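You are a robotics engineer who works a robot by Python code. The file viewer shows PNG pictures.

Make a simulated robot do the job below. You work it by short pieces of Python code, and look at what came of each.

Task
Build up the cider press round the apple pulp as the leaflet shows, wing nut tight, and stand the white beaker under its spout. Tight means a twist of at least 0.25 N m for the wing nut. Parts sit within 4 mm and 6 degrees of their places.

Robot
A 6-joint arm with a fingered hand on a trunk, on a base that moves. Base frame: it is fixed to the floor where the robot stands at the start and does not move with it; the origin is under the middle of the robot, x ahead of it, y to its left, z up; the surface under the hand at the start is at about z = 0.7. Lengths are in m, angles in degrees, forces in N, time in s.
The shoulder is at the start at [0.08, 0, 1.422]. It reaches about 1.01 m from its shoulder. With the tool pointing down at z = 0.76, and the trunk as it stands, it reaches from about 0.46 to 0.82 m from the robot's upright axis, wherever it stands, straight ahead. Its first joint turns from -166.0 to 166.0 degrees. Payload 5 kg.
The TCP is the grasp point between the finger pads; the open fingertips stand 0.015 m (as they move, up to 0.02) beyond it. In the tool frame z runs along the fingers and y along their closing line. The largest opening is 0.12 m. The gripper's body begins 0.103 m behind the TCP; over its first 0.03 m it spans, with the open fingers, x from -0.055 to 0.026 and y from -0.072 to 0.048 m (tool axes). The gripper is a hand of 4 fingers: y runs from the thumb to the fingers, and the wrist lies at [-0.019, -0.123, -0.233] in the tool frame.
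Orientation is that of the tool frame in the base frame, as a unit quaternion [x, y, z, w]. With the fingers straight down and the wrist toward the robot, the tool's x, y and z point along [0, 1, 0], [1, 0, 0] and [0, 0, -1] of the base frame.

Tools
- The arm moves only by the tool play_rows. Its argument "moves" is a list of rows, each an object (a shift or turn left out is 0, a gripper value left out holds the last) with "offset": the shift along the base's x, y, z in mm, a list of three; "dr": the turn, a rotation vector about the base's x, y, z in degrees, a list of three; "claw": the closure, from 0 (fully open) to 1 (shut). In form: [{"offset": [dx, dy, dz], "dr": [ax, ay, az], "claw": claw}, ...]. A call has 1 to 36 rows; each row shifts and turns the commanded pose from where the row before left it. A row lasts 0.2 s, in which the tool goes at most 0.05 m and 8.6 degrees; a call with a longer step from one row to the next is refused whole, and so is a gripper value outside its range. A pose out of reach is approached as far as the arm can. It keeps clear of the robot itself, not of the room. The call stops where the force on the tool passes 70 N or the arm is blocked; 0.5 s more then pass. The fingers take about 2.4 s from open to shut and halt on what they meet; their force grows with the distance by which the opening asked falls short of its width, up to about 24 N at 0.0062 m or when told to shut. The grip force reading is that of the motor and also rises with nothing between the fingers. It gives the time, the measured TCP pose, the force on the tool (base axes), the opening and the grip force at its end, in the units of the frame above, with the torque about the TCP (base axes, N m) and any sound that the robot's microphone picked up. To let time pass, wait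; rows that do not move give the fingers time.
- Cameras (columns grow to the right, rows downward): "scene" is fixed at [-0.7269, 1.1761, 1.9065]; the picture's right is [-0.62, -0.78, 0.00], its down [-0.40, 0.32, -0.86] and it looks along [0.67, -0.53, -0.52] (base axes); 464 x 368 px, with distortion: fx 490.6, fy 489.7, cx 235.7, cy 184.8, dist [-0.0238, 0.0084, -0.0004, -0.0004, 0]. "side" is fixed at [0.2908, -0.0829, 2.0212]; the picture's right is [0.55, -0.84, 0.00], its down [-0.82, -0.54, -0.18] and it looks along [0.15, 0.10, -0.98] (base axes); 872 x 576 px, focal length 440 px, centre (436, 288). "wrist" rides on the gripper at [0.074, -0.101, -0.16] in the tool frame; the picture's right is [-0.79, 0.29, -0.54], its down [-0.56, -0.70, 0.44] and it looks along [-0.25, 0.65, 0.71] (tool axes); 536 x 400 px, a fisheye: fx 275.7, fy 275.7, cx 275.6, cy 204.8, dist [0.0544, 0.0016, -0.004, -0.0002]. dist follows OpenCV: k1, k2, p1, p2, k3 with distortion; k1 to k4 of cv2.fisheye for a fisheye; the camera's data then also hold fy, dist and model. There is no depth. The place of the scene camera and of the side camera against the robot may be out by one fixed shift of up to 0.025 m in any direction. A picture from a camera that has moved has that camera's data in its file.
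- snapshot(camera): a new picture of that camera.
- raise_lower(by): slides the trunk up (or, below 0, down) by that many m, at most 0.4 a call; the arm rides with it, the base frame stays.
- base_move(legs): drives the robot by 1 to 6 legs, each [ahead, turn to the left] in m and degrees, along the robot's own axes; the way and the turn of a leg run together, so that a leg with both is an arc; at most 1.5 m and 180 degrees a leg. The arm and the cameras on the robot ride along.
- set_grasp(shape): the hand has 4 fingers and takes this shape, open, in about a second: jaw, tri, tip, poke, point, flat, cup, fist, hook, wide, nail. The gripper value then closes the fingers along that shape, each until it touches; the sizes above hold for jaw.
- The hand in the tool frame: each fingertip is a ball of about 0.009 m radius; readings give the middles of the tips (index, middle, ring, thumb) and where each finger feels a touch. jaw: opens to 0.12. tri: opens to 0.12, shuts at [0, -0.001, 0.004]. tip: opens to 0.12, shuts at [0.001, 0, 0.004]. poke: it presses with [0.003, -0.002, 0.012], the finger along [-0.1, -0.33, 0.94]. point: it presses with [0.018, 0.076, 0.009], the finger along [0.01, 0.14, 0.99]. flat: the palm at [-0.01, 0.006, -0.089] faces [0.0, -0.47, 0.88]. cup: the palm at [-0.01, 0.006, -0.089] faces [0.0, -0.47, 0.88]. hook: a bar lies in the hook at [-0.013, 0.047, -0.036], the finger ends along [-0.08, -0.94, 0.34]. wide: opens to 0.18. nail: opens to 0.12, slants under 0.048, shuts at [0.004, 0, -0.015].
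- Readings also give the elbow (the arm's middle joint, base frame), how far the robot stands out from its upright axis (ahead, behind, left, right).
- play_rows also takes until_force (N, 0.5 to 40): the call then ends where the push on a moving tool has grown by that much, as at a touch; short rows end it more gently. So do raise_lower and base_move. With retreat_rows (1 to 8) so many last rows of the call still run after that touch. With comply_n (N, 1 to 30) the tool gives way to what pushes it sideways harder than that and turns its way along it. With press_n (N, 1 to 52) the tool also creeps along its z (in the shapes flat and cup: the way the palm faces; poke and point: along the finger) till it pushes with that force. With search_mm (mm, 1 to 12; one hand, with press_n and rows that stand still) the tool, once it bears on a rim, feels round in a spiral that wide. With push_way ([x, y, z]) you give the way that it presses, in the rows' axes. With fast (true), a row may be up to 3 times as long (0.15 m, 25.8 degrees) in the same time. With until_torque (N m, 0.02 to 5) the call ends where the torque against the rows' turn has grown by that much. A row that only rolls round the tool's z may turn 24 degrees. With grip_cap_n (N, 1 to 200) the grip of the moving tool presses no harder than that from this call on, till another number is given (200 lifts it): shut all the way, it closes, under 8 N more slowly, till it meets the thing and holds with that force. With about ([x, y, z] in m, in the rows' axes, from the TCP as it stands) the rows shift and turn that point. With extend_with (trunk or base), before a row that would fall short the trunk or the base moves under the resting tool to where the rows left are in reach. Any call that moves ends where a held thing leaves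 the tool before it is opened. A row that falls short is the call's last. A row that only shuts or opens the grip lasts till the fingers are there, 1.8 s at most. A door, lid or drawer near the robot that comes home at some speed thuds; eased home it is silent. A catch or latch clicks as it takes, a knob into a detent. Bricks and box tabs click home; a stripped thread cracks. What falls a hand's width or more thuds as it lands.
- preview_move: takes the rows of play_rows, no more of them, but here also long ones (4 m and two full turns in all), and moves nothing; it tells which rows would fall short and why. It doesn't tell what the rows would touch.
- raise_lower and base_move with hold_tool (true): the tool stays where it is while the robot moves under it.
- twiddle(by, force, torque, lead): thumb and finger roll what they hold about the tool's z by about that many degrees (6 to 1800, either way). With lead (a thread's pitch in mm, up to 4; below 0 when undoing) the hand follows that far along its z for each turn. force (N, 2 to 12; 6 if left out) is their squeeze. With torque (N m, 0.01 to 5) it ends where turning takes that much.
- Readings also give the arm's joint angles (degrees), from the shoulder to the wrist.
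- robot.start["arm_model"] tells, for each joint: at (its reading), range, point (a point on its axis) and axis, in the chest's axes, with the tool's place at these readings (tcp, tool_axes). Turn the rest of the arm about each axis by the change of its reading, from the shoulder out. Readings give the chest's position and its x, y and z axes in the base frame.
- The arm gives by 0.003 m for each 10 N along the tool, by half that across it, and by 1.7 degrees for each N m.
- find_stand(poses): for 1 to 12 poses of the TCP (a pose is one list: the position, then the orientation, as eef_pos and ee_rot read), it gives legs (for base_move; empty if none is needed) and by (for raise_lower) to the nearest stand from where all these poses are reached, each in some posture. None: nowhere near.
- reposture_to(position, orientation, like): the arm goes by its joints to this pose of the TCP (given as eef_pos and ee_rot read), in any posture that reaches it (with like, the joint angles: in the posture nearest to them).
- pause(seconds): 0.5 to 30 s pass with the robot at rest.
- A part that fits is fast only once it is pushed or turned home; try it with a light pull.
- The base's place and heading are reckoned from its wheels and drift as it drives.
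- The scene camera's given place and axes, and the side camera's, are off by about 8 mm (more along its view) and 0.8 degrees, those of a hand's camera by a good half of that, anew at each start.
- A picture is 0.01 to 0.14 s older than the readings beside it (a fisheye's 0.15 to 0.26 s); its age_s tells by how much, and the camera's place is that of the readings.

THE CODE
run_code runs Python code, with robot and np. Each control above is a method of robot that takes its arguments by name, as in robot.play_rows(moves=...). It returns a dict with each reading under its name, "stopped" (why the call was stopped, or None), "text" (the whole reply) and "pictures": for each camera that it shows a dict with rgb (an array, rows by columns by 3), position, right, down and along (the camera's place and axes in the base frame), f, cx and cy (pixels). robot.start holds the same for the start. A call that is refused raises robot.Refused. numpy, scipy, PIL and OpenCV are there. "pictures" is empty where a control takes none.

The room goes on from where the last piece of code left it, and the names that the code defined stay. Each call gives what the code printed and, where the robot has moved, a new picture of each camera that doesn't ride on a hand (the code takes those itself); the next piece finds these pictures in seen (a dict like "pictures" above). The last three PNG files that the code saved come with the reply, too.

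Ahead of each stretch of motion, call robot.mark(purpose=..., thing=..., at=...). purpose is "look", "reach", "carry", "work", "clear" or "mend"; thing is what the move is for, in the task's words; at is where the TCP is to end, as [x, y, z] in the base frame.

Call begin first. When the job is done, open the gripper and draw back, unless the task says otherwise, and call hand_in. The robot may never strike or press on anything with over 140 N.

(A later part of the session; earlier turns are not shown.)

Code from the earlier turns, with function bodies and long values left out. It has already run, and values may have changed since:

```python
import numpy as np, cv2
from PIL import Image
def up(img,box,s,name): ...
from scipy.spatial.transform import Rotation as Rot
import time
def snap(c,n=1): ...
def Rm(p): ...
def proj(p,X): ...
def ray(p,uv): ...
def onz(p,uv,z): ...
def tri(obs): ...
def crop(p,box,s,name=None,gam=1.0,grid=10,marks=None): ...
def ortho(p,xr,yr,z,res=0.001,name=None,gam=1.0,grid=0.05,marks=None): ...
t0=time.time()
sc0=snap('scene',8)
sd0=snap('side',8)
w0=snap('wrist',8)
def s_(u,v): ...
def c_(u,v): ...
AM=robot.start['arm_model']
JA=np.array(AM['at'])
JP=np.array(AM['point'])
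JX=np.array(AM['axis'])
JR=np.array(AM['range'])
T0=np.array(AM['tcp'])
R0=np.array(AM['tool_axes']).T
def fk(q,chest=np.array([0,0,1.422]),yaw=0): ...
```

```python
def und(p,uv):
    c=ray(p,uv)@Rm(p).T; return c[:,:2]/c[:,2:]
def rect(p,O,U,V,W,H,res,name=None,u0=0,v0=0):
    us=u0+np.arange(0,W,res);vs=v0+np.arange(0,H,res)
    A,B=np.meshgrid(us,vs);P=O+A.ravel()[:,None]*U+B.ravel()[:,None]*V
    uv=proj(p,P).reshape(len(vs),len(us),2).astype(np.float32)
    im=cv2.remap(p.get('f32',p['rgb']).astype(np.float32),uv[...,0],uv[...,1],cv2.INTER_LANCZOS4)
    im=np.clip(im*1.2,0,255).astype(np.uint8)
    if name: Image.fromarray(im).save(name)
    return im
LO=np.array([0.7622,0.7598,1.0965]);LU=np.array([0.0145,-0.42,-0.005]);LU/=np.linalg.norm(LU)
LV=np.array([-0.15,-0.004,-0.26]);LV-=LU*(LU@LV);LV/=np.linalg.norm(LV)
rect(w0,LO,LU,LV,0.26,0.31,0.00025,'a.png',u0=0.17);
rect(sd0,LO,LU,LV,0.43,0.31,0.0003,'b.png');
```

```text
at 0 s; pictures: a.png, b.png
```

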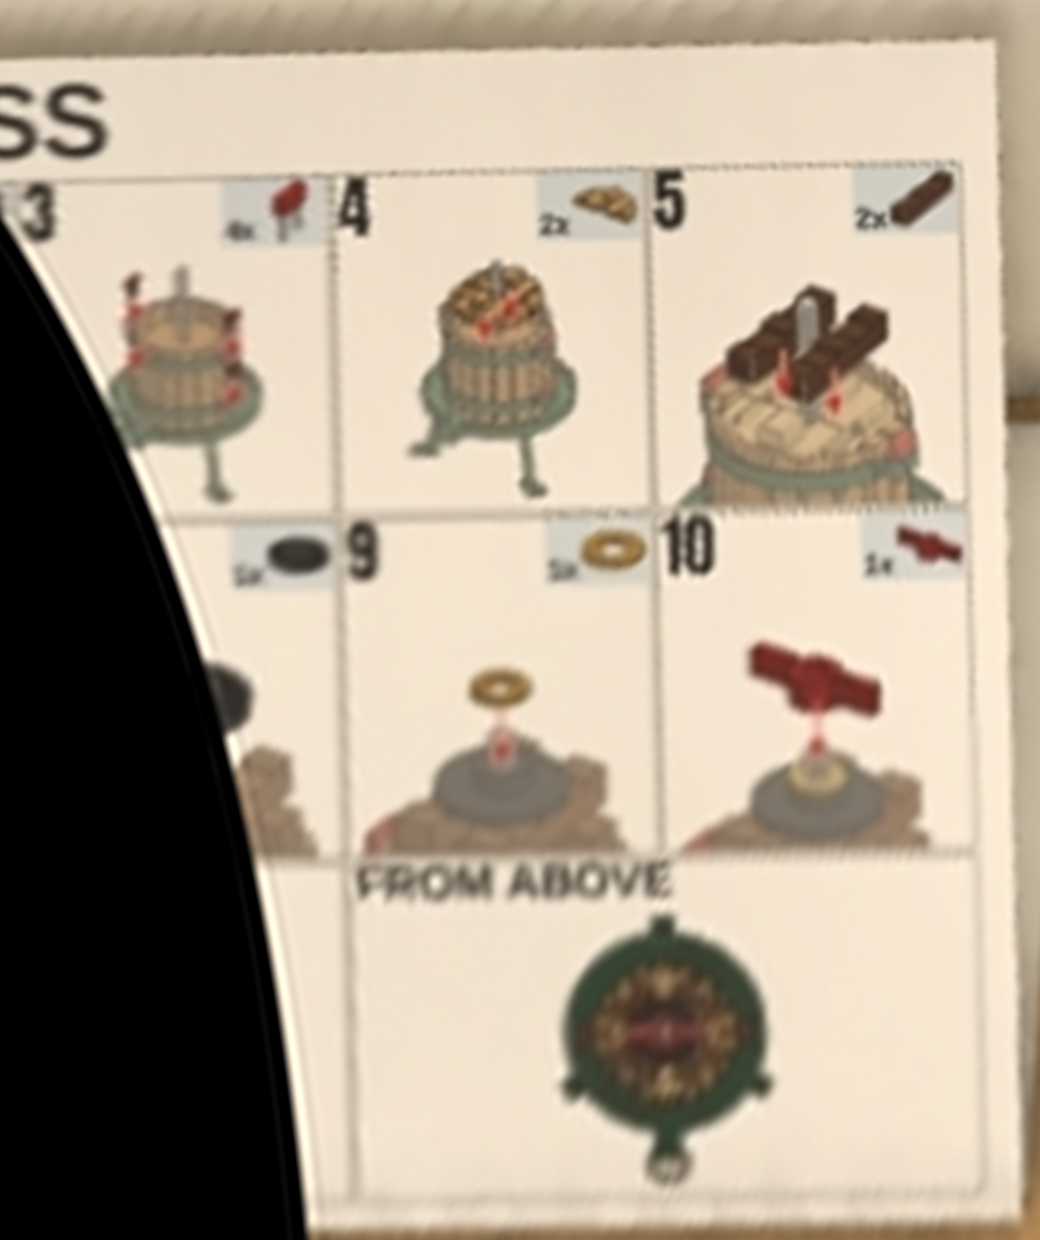

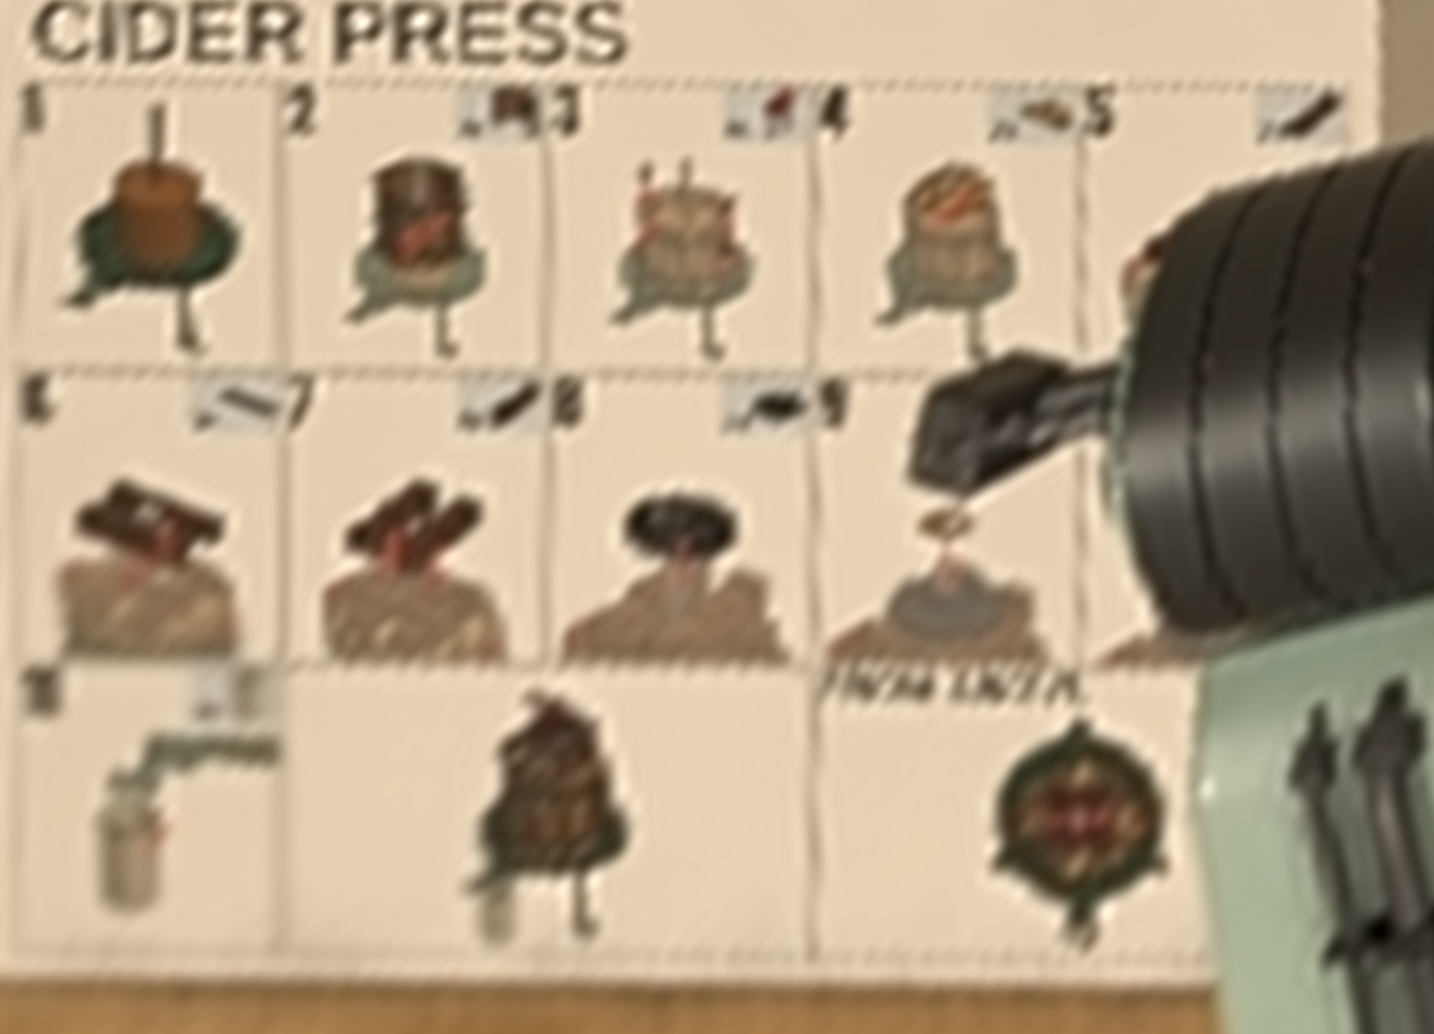

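```python
f2=onz(w0,(100+289/5-.5,260+662/5-.5),0.705); f3=onz(sc0,c_(400,795),0.705); f1=onz(sd0,s_(356,779),0.705)
print(f1,f2,f3,(f1+f2+f3)/3)
def circ(c,r,z,n=60,a0=0,a1=360):
    a=np.radians(np.linspace(a0,a1,n)); return np.stack([c[0]+r*np.cos(a),c[1]+r*np.sin(a),np.full(n,z)],1)
from scipy.optimize import least_squares
def fitcirc(obs,x0,fixz=None):
    def res(x):
        z=x[3] if fixz is None else fixz
        out=[]
        for p,uvs in obs:
            P=onz(p,uvs,z); out+=list(np.hypot(P[:,0]-x[0],P[:,1]-x[1])-x[2])
        return np.array(out)*1000
    r=least_squares(res,x0); return r.x,np.round(r.fun,1)
rim_s=[s_(*a) for a in [(41,570),(60,480),(120,415),(340,400),(410,465),(444,570),(420,660),(350,735),(260,768),(70,668)]]
rim_c=[c_(*a) for a in [(263,500),(290,440),(350,397),(640,420),(680,460),(694,510),(670,570),(580,608),(480,620),(380,605),(300,565)]]
print('rim',fitcirc([(sd0,rim_s),(sc0,rim_c)],[.4,.17,.14,.83]))
pt_s=[s_(*a) for a in [(103,530),(115,490),(145,455),(310,455),(340,500),(353,560),(345,610),(106,565)]]
pt_c=[c_(*a) for a in [(370,345),(400,305),(450,285),(540,290),(590,320),(603,355),(570,395),(490,412),(410,395)]]
print('pulp',fitcirc([(sd0,pt_s),(sc0,pt_c)],[.4,.17,.08,.93]))
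print('pulp',fitcirc([(sc0,pt_c)],[.4,.17,.08,.93],0.95))
crop(sc0,(215,150,310,285),10,'a.png',gam=.6)
crop(sc0,(290,165,385,262),12,'b.png',gam=.7)
crop(sc0,(190,160,290,230),12,'c.png',gam=.7)
```

```text
[[0.3261 0.0381 0.705 ]] [[0.5468 0.1583 0.705 ]] [[0.3251 0.2885 0.705 ]] [[0.3993 0.1616 0.705 ]]
rim (array([0.3968, 0.1694, 0.1355, 0.8415]), array([ 1.4,  6.6,  5.4,  3. ,  1.8,  2.9,  1. , -0.9, -1.1, -3.4, -2. , -6. , -4.3, -1.2, -0.8,  0.3,  5.3, -1.9, -2.9, -2.3, -0.8]))
pulp (array([0.3975, 0.1639, 0.0751, 0.946 ]), array([ 3.8,  4.7,  3.5,  1.1, -0.1,  3.5,  9.2,  1.8, -4.4, -5.3, -1.5, -0.7, -3.7, -4.2, -2.9, -2.3, -2.6]))
pulp (array([0.3926, 0.1678, 0.0717, 0.93  ]), array([-0.9, -2. ,  1.5,  2. , -1. , -1.5,  0.1,  1. ,  0.9]))
at 0 s; pictures: a.png, b.png, c.png
```

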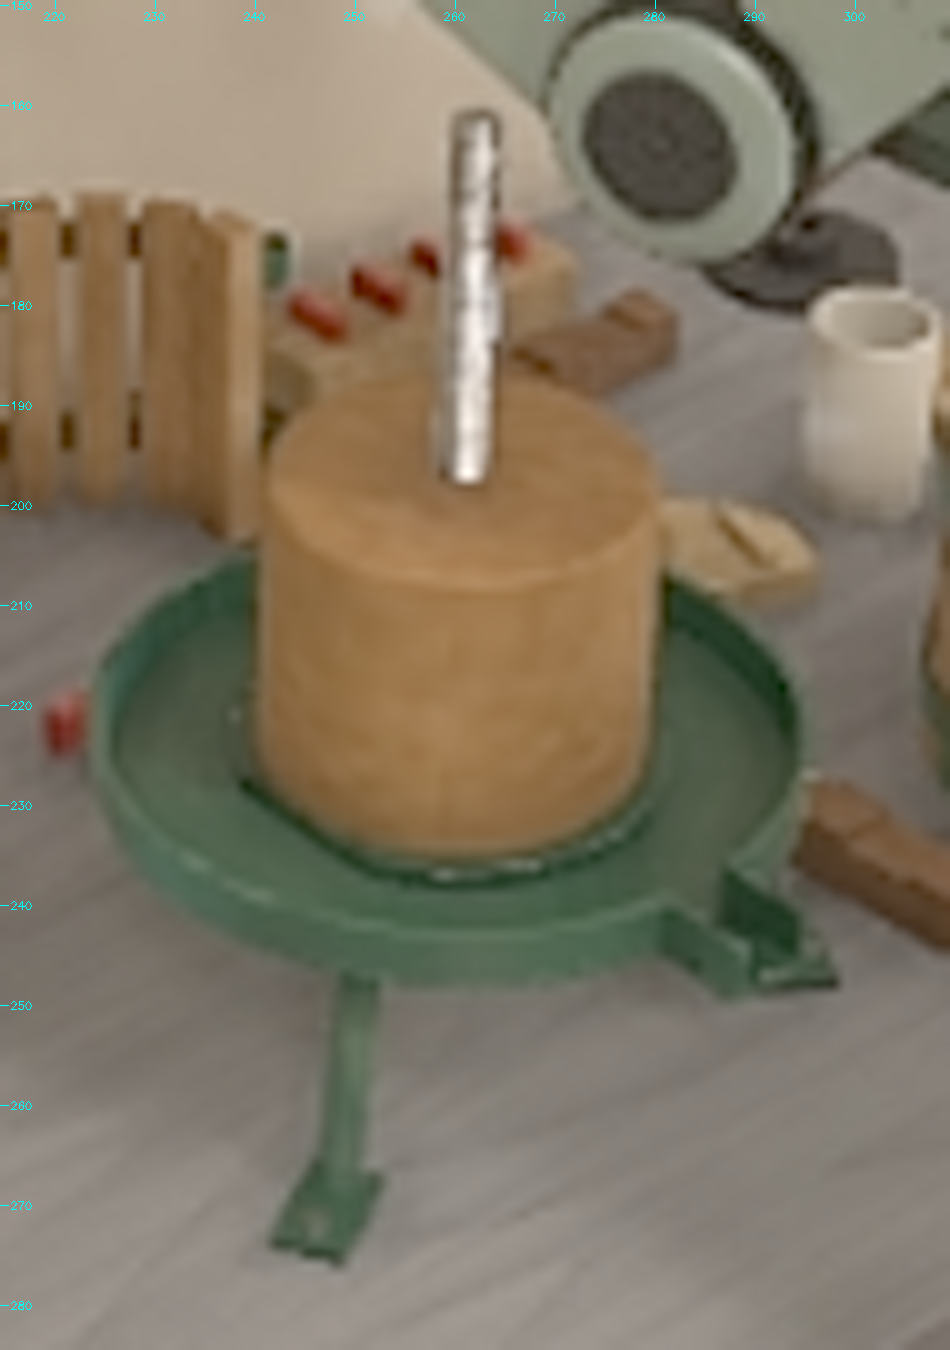

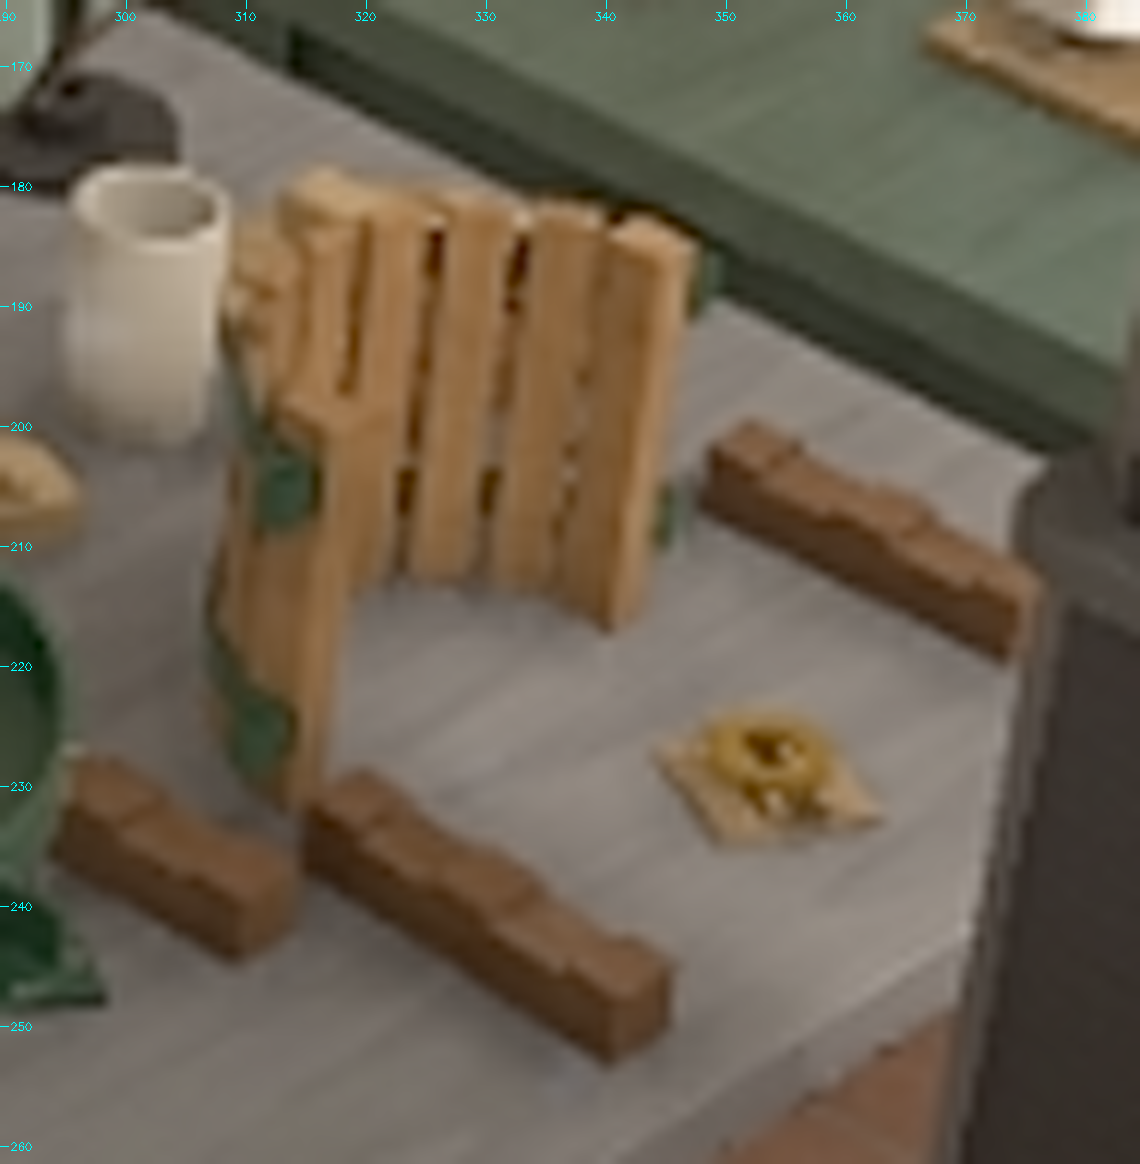

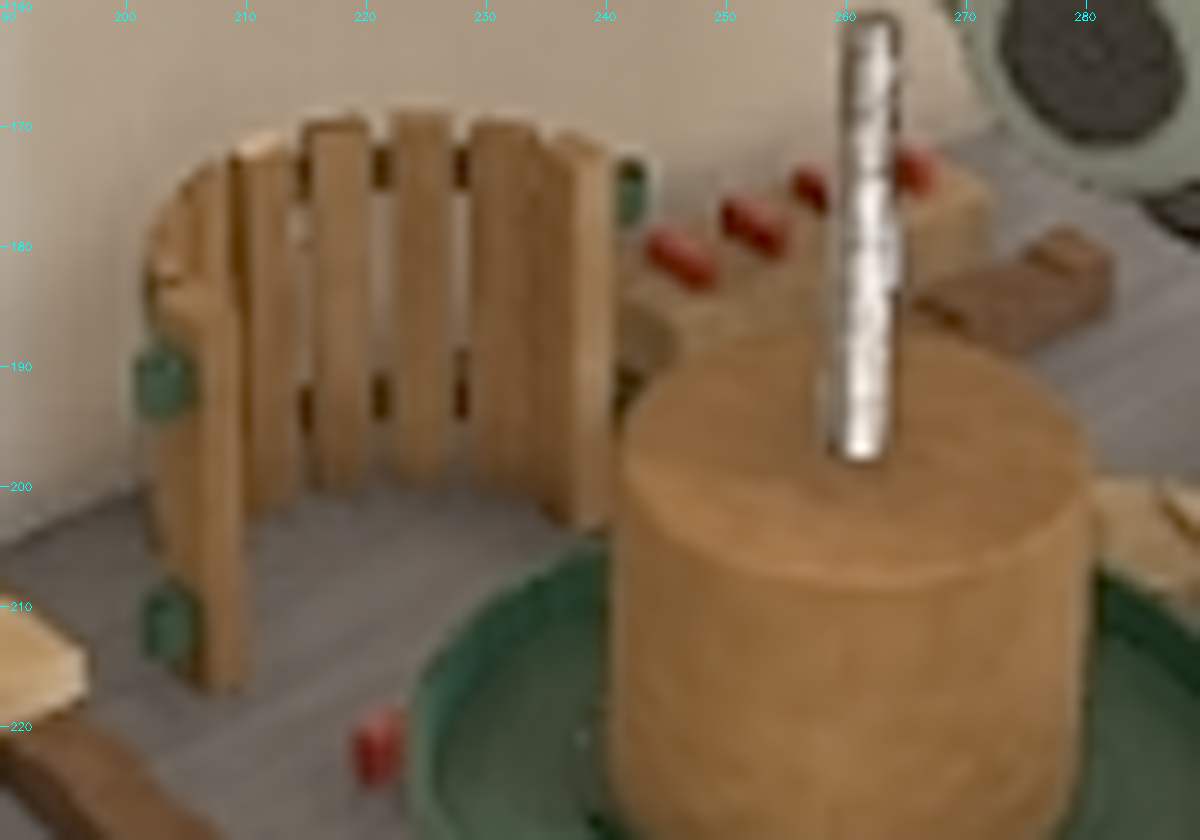

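```python
RD=np.array([[0,1,0],[1,0,0],[0,0,-1.]])
def Rz(a): return Rot.from_euler('z',a,degrees=True).as_matrix()
def Rx(a): return Rot.from_euler('x',a,degrees=True).as_matrix()
def Ry(a): return Rot.from_euler('y',a,degrees=True).as_matrix()
def ori(psi=0,tx=0,ty=0): return Rz(psi)@RD@Rx(tx)@Ry(ty)
def quat(R): return Rot.from_matrix(R).as_quat()
# analytic IK
JXn=np.array([a/np.linalg.norm(a) if np.linalg.norm(a)>.5 else a for a in JX])
WT=R0.T@(JP[5]-T0)
def rv(a,d): return Rot.from_rotvec(a*np.radians(d)).as_matrix()
_S=JP[1];_E=JP[3];_W=JP[5]
def _rz(v): return np.array([np.hypot(v[0],v[1]),v[2]])
_u=_rz(_E-_S);_f=_rz(_W-_S)-_u;L1=np.linalg.norm(_u);L2=np.linalg.norm(_f)
_au=np.degrees(np.arctan2(_u[1],_u[0]));_af=np.degrees(np.arctan2(_f[1],_f[0]))
def wrap(a): return (a+180)%360-180
def ik(P,R,chest=(0,0,1.422),yaw=0,flip=False):
    Y=Rz(yaw); P=Y.T@(np.array(P)-np.array(chest));R=Y.T@R
    W=P+R@WT-_S; r,z=_rz(W); d=np.hypot(r,z)
    if d>L1+L2-1e-4 or d<0.1: return None
    q=np.zeros(7); q[0]=-np.degrees(np.arctan2(W[1],W[0]))
    line=np.degrees(np.arctan2(z,r)); a=np.degrees(np.arccos((d*d+L1*L1-L2*L2)/(2*d*L1)));b=np.degrees(np.arccos((d*d+L2*L2-L1*L1)/(2*d*L2)))
    q[1]=JA[1]+(line-a)-_au; q[3]=JA[3]+(a+b)-(_af-_au)
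    R3=rv(JXn[0],q[0]-JA[0])@rv(JXn[1],q[1]-JA[1])@rv(JXn[3],q[3]-JA[3])
    M=R3.T@R@R0.T
    v=M@JXn[6]; a5=JXn[4]
    th=np.degrees(np.arccos(np.clip(v@a5,-1,1))); q[5]=th if flip else -th
    v0=rv(JXn[5],q[5]-JA[5])@JXn[6]
    p0=v0-a5*(v0@a5);p1=v-a5*(v@a5)
    q[4]=wrap(JA[4]+np.degrees(np.arctan2(np.cross(p0,p1)@a5,p0@p1)))
    N=(rv(a5,q[4]-JA[4])@rv(JXn[5],q[5]-JA[5])).T@M
    q[6]=wrap(JA[6]+np.degrees(Rot.from_matrix(N).as_rotvec()@JXn[6]))
    return q
def marg(q): 
    if q is None: return -99
    i=[0,1,3,4,5,6]; return min(np.min(q[i]-JR[i,0]),np.min(JR[i,1]-q[i]))
print(ik(T0+[0,0,1.422],R0),JA)
q=ik([.5,-.2,.8],ori(-70,10,5));print(q,fk(q)[0],np.abs(fk(q)[1]-ori(-70,10,5)).max())
P0=np.array(robot.start['eef_pos']);Rs=Rot.from_quat(robot.start['ee_rot']).as_matrix()
def pv(P,R):
    r=robot.preview_move(moves=[{'offset':list((np.array(P)-P0)*1000),'dr':list(np.degrees(Rot.from_matrix(R@Rs.T).as_rotvec()))}])
    return r
for P in [(.399,.163,1.1),(.31,.163,.96),(.25,-.23,.72),(.46,0,.76),(.42,0,.76),(.52,.163,1.1)]:
    q=ik(P,ori()); print(P,q,fk(q)[2][3]); print(pv(P,ori())['text'])
```

```text
[ -21.7932   36.11      0.      104.54    -13.3719 -105.2643   14.132 ] [ -21.79   36.11    0.    104.54  -13.37 -105.27   14.13]
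[ 21.1399   0.224    0.     101.8135 -17.4793 -80.8841  50.4581] [ 0.5 -0.2  0.8] 8.597112124715534e-05
(0.399, 0.163, 1.1) [ -36.2159    8.0565    0.      152.8334  -26.2756 -126.5714   13.9357] [0.1568 0.0563 1.0244]
would fall short: row 1 (row 1: joint 5 at its end (1 is at the shoulder); short by 0.17 m and 0.0 degrees; the last pose is in reach with the trunk moved by 0.1 m; with extend_with the robot looks for a place from which the rows are in reach)
fingertips at the last pose, as now bent (base frame): [[0.467, 0.172, 1.096], [0.468, 0.15, 1.095], [0.468, 0.128, 1.1], [0.33, 0.163, 1.098]]
(0.31, 0.163, 0.96) [-53.2711 -22.8687   0.     147.4339 -29.2303 -99.0276  41.9344] [ 0.0066 -0.0983  1.0319]
would fall short: row 1 (row 1: joint 3 at its end (1 is at the shoulder); short by 0.024 m and 0.0 degrees; no clear posture reaches the last pose from here; it does with the base -0.1 m ahead and 0.0 to the left; it does with the tool turned by [0.0, 15.0, 0.0] degrees about the base axes; with extend_with the robot looks for a place from which the rows are in reach)
fingertips at the last pose, as now bent (base frame): [[0.378, 0.172, 0.956], [0.379, 0.15, 0.955], [0.379, 0.128, 0.96], [0.241, 0.163, 0.958]]
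(0.25, -0.23, 0.72) [ 79.275  -16.916    0.     101.8732  36.9589 -79.5293 -84.4415] [0.0647 0.0799 1.0214]
would fall short: row 1 (row 1: the arm would meet the robot's body; short by 0.331 m and 0.0 degrees; another posture of the arm reaches the last pose; with extend_with the robot looks for a place from which the rows are in reach)
fingertips at the last pose, as now bent (base frame): [[0.318, -0.221, 0.716], [0.319, -0.243, 0.715], [0.319, -0.265, 0.72], [0.181, -0.23, 0.718]]
(0.46, 0, 0.76) [  4.2923 -17.1304   0.     108.8078   3.1567 -54.8059  -5.2472] [-0.0028  0.0061  1.0217]
every row is in reach
fingertips at the last pose, as now bent (base frame): [[0.528, 0.009, 0.756], [0.529, -0.013, 0.755], [0.529, -0.035, 0.76], [0.391, 0.0, 0.758]]
(0.42, 0, 0.76) [  5.0789 -22.7579   0.     112.7415   3.8138 -53.1631  -6.345 ] [-0.0415  0.0107  1.0317]
would fall short: row 1 (row 1: the arm would meet the robot's body; short by 0.079 m and 0.0 degrees; the last pose is in reach with the trunk moved by -0.2 m; with extend_with the robot looks for a place from which the rows are in reach)
fingertips at the last pose, as now bent (base frame): [[0.488, 0.009, 0.756], [0.489, -0.013, 0.755], [0.489, -0.035, 0.76], [0.351, 0.0, 0.758]]
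(0.52, 0.163, 1.1) [ -24.3696   17.8186    0.      135.5733  -16.3254 -117.9499   12.0769] [0.2269 0.0665 1.0464]
would fall short: row 1 (row 1: joint 5 at its end (1 is at the shoulder); short by 0.038 m and 0.0 degrees; the last pose is in reach with the trunk moved by 0.05 m; with extend_with the robot looks for a place from which the rows are in reach)
fingertips at the last pose, as now bent (base frame): [[0.588, 0.172, 1.096], [0.589, 0.15, 1.095], [0.589, 0.128, 1.1], [0.451, 0.163, 1.098]]
at 0 s; pictures: scene, side
```

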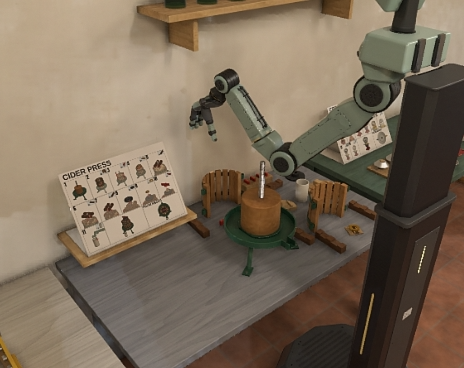

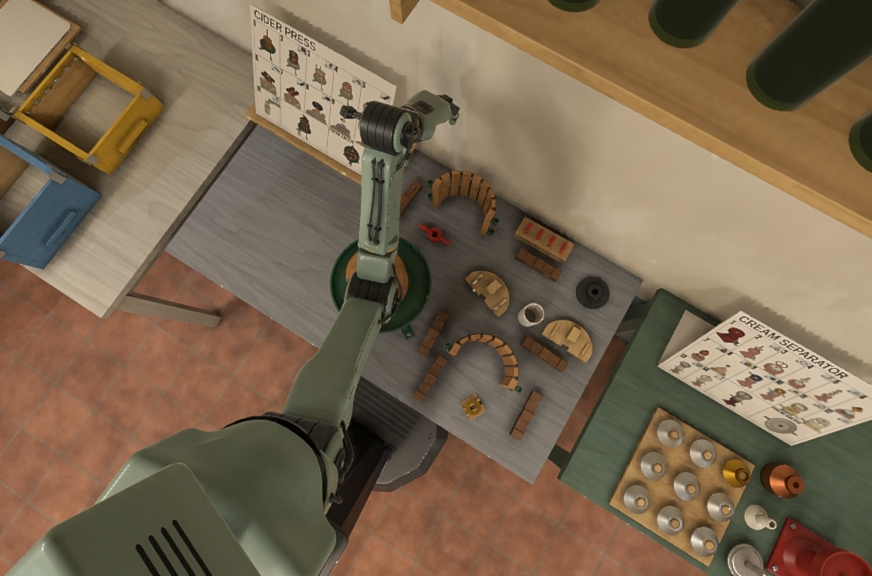

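```python
def show(name,P,R,bxs=(0,-.05,-.1),tzs=(1.56,1.5,1.42,1.32,1.22)):
    print(name,P)
    for bx in bxs:
        s=''
        for tz in tzs:
            q=ik(P,R,(bx,0,tz))
            if q is None: s+='  | %.2f  --                                  '%tz; continue
            e=fk(q,np.array([0,0,tz]))[2][3]
            s+='  | %.2f m%4.0f J4 %3.0f J6%5.0f J7%5.0f e(%.2f,%.2f,%.2f)'%(tz,marg(q),q[3],q[5],q[6],*e)
        print('  bx',bx,s)
show('B pick',(.437,-.18,.845),ori(180),tzs=(1.56,1.53))
show('B lift',(.437,-.18,.88),ori(180),tzs=(1.56,1.53))
show('B lift',(.437,-.18,.90),ori(-150),tzs=(1.56,1.53))
show('B place',(.312,.163,.96),ori(0),tzs=(1.56,1.53))
show('B over',(.29,.163,1.0),ori(0),tzs=(1.56,1.53))
show('B over',(.305,.163,1.11),ori(0),tzs=(1.56,1.53))
show('A pick',(.785,.11,.845),ori(0),tzs=(1.5,1.42,1.32))
show('pin R pick',(.785,-.13,.75),ori(0,0,45),tzs=(1.42,1.32,1.22))
show('pin L pick',(.785,-.2,.75),ori(0,0,-45),tzs=(1.42,1.32,1.22))
show('pin R low',(.399,.05,.87),ori(0,0,45),tzs=(1.56,1.42))
show('pin R up',(.399,.05,1.01),ori(0,0,45),tzs=(1.56,1.42))
show('pin L low',(.399,.276,.87),ori(0,0,-45),tzs=(1.56,1.42))
show('plate pick',(.735,-.355,.725),ori(-25),tzs=(1.42,1.32,1.22))
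show('top',(.399,.163,1.13),ori(20),tzs=(1.56,))
show('block3',(.399,.19,1.08),ori(90),tzs=(1.56,))
print(ori(0,0,45))
print('bracket',tri([(sd0,(401.5,23.5)),(sc0,(192,51))]))
crop(sc0,(130,0,300,150),7,'a.png')
crop(sd0,(330,0,520,160),7,'b.png')
```

```text
B pick (0.437, -0.18, 0.845)
  bx 0   | 1.56 m   3 J4  55 J6 -112 J7  161 e(0.26,-0.06,1.20)  | 1.53 m  -3 J4  63 J6 -118 J7  159 e(0.24,-0.06,1.16)
  bx -0.05   | 1.56 m   8 J4  36 J6 -104 J7  164 e(0.32,-0.07,1.24)  | 1.53 m   3 J4  48 J6 -112 J7  162 e(0.30,-0.07,1.19)
  bx -0.1   | 1.56  --                                    | 1.53  --                                  
B lift (0.437, -0.18, 0.88)
  bx 0   | 1.56 m  -4 J4  64 J6 -119 J7  159 e(0.24,-0.05,1.19)  | 1.53 m  -9 J4  70 J6 -124 J7  158 e(0.24,-0.05,1.16)
  bx -0.05   | 1.56 m   2 J4  49 J6 -113 J7  162 e(0.30,-0.07,1.22)  | 1.53 m  -5 J4  57 J6 -120 J7  161 e(0.29,-0.06,1.18)
  bx -0.1   | 1.56 m   6 J4  19 J6  -99 J7  166 e(0.38,-0.08,1.30)  | 1.53 m   3 J4  38 J6 -112 J7  164 e(0.35,-0.08,1.23)
B lift (0.437, -0.18, 0.9)
  bx 0   | 1.56 m  -1 J4  78 J6 -116 J7  131 e(0.20,-0.03,1.17)  | 1.53 m  -6 J4  83 J6 -121 J7  128 e(0.20,-0.03,1.14)
  bx -0.05   | 1.56 m   1 J4  66 J6 -114 J7  134 e(0.25,-0.04,1.19)  | 1.53 m  -4 J4  72 J6 -119 J7  131 e(0.25,-0.03,1.16)
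  bx -0.1   | 1.56 m   6 J4  52 J6 -109 J7  137 e(0.31,-0.04,1.22)  | 1.53 m   0 J4  59 J6 -115 J7  135 e(0.30,-0.04,1.19)
B place (0.312, 0.163, 0.96)
  bx 0   | 1.56 m  20 J4 127 J6  -75 J7   55 e(-0.02,-0.13,1.18)  | 1.53 m  16 J4 131 J6  -80 J7   52 e(-0.02,-0.13,1.15)
  bx -0.05   | 1.56 m  23 J4 124 J6  -73 J7   44 e(-0.01,-0.09,1.17)  | 1.53 m  19 J4 128 J6  -77 J7   41 e(-0.01,-0.08,1.14)
  bx -0.1   | 1.56 m  27 J4 120 J6  -71 J7   36 e(0.01,-0.05,1.16)  | 1.53 m  23 J4 124 J6  -76 J7   34 e(0.01,-0.05,1.13)
B over (0.29, 0.163, 1.0)
  bx 0   | 1.56 m  13 J4 134 J6  -84 J7   57 e(-0.01,-0.15,1.19)  | 1.53 m   8 J4 139 J6  -88 J7   54 e(-0.01,-0.14,1.16)
  bx -0.05   | 1.56 m  16 J4 131 J6  -80 J7   45 e(-0.02,-0.10,1.18)  | 1.53 m  11 J4 136 J6  -85 J7   42 e(-0.01,-0.10,1.14)
  bx -0.1   | 1.56 m  19 J4 128 J6  -78 J7   36 e(0.00,-0.06,1.16)  | 1.53 m  15 J4 132 J6  -83 J7   34 e(0.01,-0.06,1.13)
B over (0.305, 0.163, 1.11)
  bx 0   | 1.56 m  -2 J4 149 J6 -102 J7   42 e(0.01,-0.10,1.17)  | 1.53 m  -6 J4 153 J6 -108 J7   38 e(0.03,-0.08,1.13)
  bx -0.05   | 1.56 m   1 J4 146 J6  -99 J7   33 e(0.02,-0.05,1.16)  | 1.53 m  -2 J4 149 J6 -106 J7   30 e(0.04,-0.04,1.12)
  bx -0.1   | 1.56 m   6 J4 141 J6  -98 J7   27 e(0.05,-0.02,1.15)  | 1.53 m   3 J4 144 J6 -104 J7   24 e(0.07,-0.01,1.12)
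A pick (0.785, 0.11, 0.845)
  bx 0   | 1.50 m  40 J4  42 J6  -41 J7   13 e(0.34,0.04,1.19)  | 1.42 m  58 J4  62 J6  -57 J7   11 e(0.32,0.04,1.09)  | 1.32 m  42 J4  76 J6  -73 J7    9 e(0.33,0.04,1.00)
  bx -0.05   | 1.50  --                                    | 1.42 m  41 J4  43 J6  -49 J7   11 e(0.38,0.04,1.15)  | 1.32 m  49 J4  61 J6  -66 J7    9 e(0.38,0.04,1.04)
  bx -0.1   | 1.50  --                                    | 1.42  --                                    | 1.32 m  37 J4  39 J6  -56 J7    9 e(0.42,0.05,1.10)
pin R pick (0.785, -0.13, 0.75)
  bx 0   | 1.42  --                                    | 1.32  --                                    | 1.22 m  36 J4  38 J6  -71 J7  -25 e(0.37,-0.15,0.97)
  bx -0.05   | 1.42  --                                    | 1.32  --                                    | 1.22  --                                  
  bx -0.1   | 1.42  --                                    | 1.32  --                                    | 1.22  --                                  
pin L pick (0.785, -0.2, 0.75)
  bx 0   | 1.42  --                                    | 1.32 m  51 J4  53 J6  -46 J7    0 e(0.33,-0.02,1.00)  | 1.22 m  56 J4  71 J6  -59 J7  -14 e(0.32,-0.02,0.89)
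  bx -0.05   | 1.42  --                                    | 1.32 m  24 J4  26 J6  -38 J7   15 e(0.40,-0.02,1.07)  | 1.22 m  53 J4  55 J6  -54 J7   -9 e(0.37,-0.02,0.93)
  bx -0.1   | 1.42  --                                    | 1.32  --                                    | 1.22 m  26 J4  28 J6  -45 J7    4 e(0.43,-0.03,1.01)
pin R low (0.399, 0.05, 0.87)
  bx 0   | 1.56 m  46 J4  89 J6  -69 J7  -38 e(0.01,0.04,1.16)  | 1.42 m  31 J4 116 J6  -82 J7  -19 e(-0.01,0.06,1.03)
  bx -0.05   | 1.56 m  50 J4  85 J6  -65 J7  -34 e(0.05,0.02,1.15)  | 1.42 m  35 J4 112 J6  -79 J7  -14 e(0.02,0.03,1.02)
  bx -0.1   | 1.56 m  53 J4  79 J6  -62 J7  -32 e(0.09,-0.00,1.15)  | 1.42 m  39 J4 106 J6  -76 J7  -11 e(0.06,0.01,1.01)
pin R up (0.399, 0.05, 1.01)
  bx 0   | 1.56 m  31 J4 116 J6  -82 J7  -19 e(-0.01,0.06,1.17)  | 1.42 m  10 J4 137 J6  -97 J7    2 e(0.02,0.04,1.02)
  bx -0.05   | 1.56 m  35 J4 112 J6  -79 J7  -14 e(0.02,0.03,1.16)  | 1.42 m  15 J4 132 J6  -94 J7    6 e(0.05,0.01,1.01)
  bx -0.1   | 1.56 m  39 J4 106 J6  -76 J7  -11 e(0.06,0.01,1.15)  | 1.42 m  21 J4 126 J6  -92 J7    8 e(0.09,-0.01,1.01)
pin L low (0.399, 0.276, 0.87)
  bx 0   | 1.56 m  20 J4  57 J6  -95 J7   55 e(0.14,0.14,1.18)  | 1.42 m   5 J4  86 J6 -110 J7   34 e(0.13,0.12,1.03)
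  bx -0.05   | 1.56 m  25 J4  50 J6  -90 J7   54 e(0.17,0.16,1.19)  | 1.42 m  10 J4  82 J6 -105 J7   32 e(0.16,0.13,1.04)
  bx -0.1   | 1.56 m  31 J4  40 J6  -84 J7   55 e(0.21,0.18,1.22)  | 1.42 m  15 J4  76 J6 -100 J7   31 e(0.18,0.15,1.05)
plate pick (0.735, -0.355, 0.725)
  bx 0   | 1.42  --                                    | 1.32 m  42 J4  44 J6  -47 J7   -8 e(0.33,-0.15,1.03)  | 1.22 m  50 J4  63 J6  -65 J7   -6 e(0.32,-0.15,0.93)
  bx -0.05   | 1.42  --                                    | 1.32  --                                    | 1.22 m  45 J4  47 J6  -57 J7   -4 e(0.37,-0.16,0.97)
  bx -0.1   | 1.42  --                                    | 1.32  --                                    | 1.22  --                                  
top (0.399, 0.163, 1.13)
  bx 0   | 1.56 m   2 J4 145 J6  -98 J7    4 e(0.05,-0.02,1.15)
  bx -0.05   | 1.56 m   8 J4 139 J6  -98 J7    1 e(0.09,0.00,1.15)
  bx -0.1   | 1.56 m  15 J4 132 J6  -97 J7   -1 e(0.13,0.02,1.15)
block3 (0.399, 0.19, 1.08)
  bx 0   | 1.56 m   4 J4 124 J6 -111 J7  -60 e(0.12,0.01,1.15)
  bx -0.05   | 1.56 m   5 J4 116 J6 -110 J7  -62 e(0.17,0.01,1.16)
  bx -0.1   | 1.56 m   6 J4 107 J6 -109 J7  -64 e(0.21,0.02,1.17)
[[ 0.      1.      0.    ]
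 [ 0.7071  0.      0.7071]
 [ 0.7071  0.     -0.7071]]
bracket (array([0.6917, 0.2409, 1.4318]), [array([0.2, 1.7]), array([-0.5, -0.4])])
at 0 s; pictures: a.png, b.png
```

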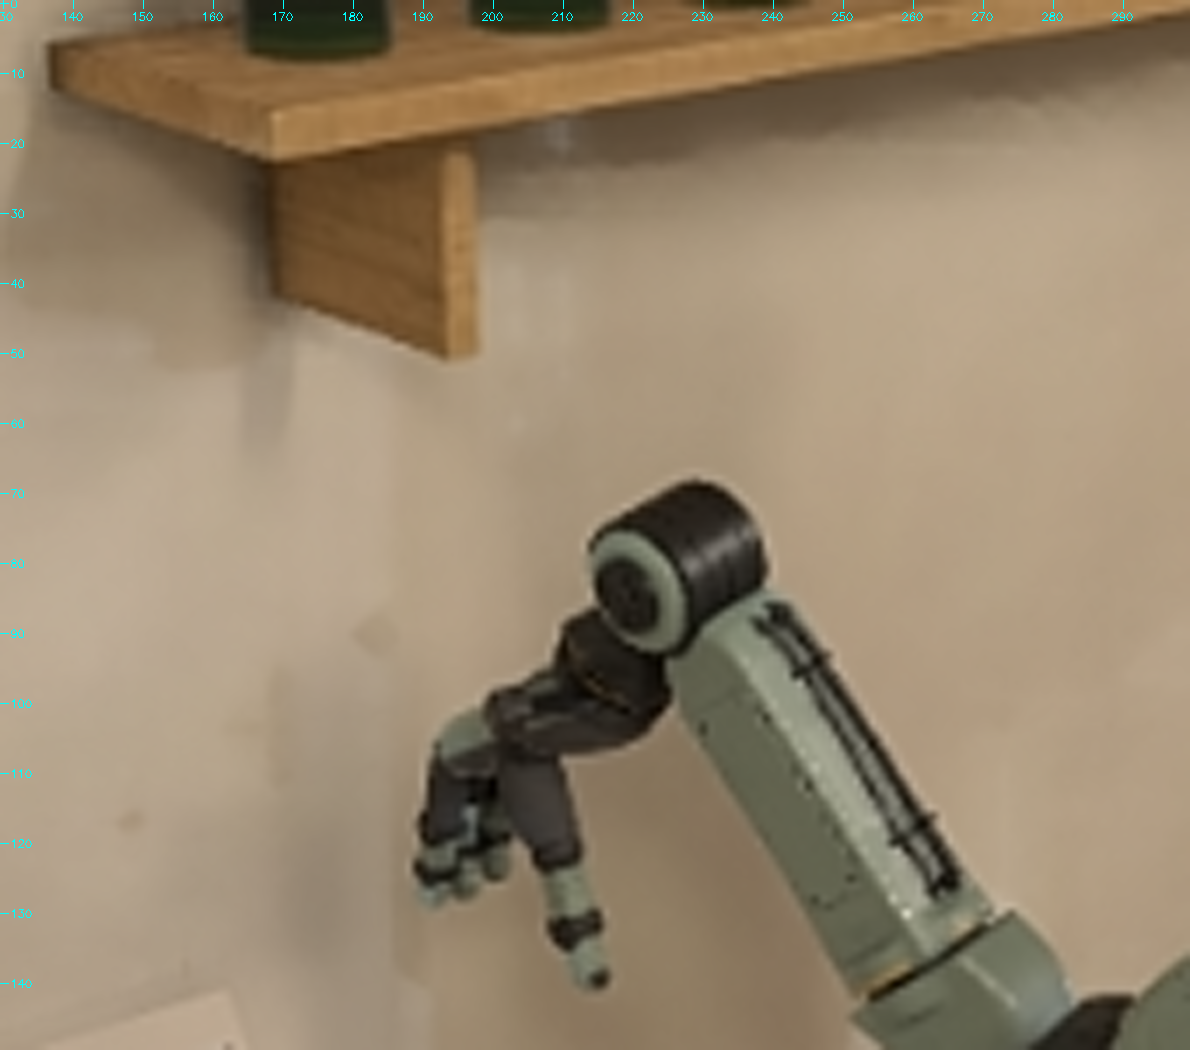

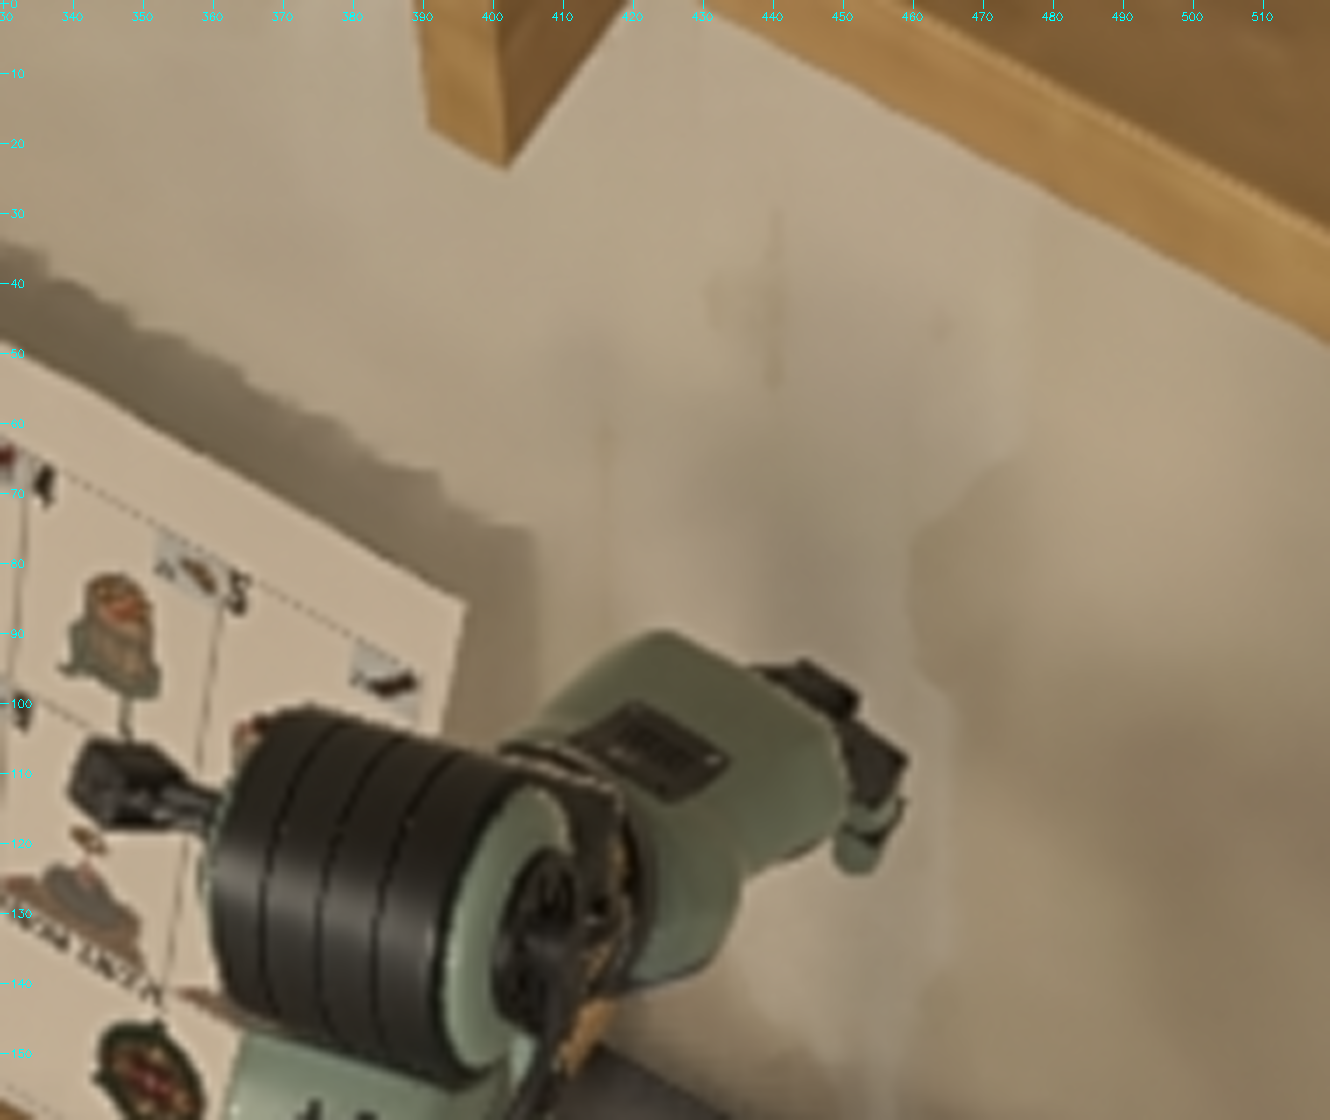

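```python
tips=np.array(robot.start['fingertips'])@Rs.T+P0
print(proj(sc0,tips)); print(proj(sd0,tips)); print(proj(w0,tips))
print('wall',onz(sc0,(168.5,41),1.432),onz(sc0,(192.7,50.7),1.432))
print('wrist',proj(sc0,P0+Rs@WT),proj(sd0,P0+Rs@WT),'cam',proj(sc0,w0['position']),proj(sd0,w0['position']))
print(Rs.T@(w0['position']-P0),Rm(w0)@Rs)
# hand silhouette in the tool y-z plane
O=P0+Rs@np.array([-0.015,-0.2,-0.3])
im=rect(sc0,O,Rs[:,1],Rs[:,2],0.33,0.35,0.0004)
for y in np.arange(-0.2,0.13,0.02):
    for z in np.arange(-0.3,0.05,0.02):
        cv2.drawMarker(im,(int((y+.2)/.0004),int((z+.3)/.0004)),(0,255,255),cv2.MARKER_CROSS,5,1)
    cv2.putText(im,'%.2f'%y,(int((y+.2)/.0004)-12,12),0,.4,(0,0,255),1)
for z in np.arange(-0.3,0.05,0.02): cv2.putText(im,'%.2f'%z,(0,int((z+.3)/.0004)),0,.4,(0,0,255),1)
Image.fromarray(im).save('a.png')
crop(w0,(220,120,400,380),5,'b.png',marks=tips,gam=.8);
```

```text
[[191.3472 126.8648]
 [196.1122 125.5696]
 [200.5079 122.7676]
 [214.0829 137.7387]]
[[435.4588 117.8822]
 [443.954  123.0665]
 [452.1929 126.3487]
 [404.1981 167.4676]]
[[290.2556 195.051 ]
 [308.8399 209.4194]
 [330.2263 219.2801]
 [244.5291 353.4633]]
wall [[0.8489 0.2364 1.432 ]] [[0.687  0.2391 1.432 ]]
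wrist [[226.3204  79.2258]] [[385.5453 135.0799]] cam [[200.7411 103.9789]] [[354.2113 120.7044]]
[ 0.0751 -0.1014 -0.1596] [[-0.7879  0.2913 -0.5425]
 [-0.5626 -0.6987  0.4419]
 [-0.2503  0.6534  0.7144]]
at 0 s; pictures: a.png, b.png
```

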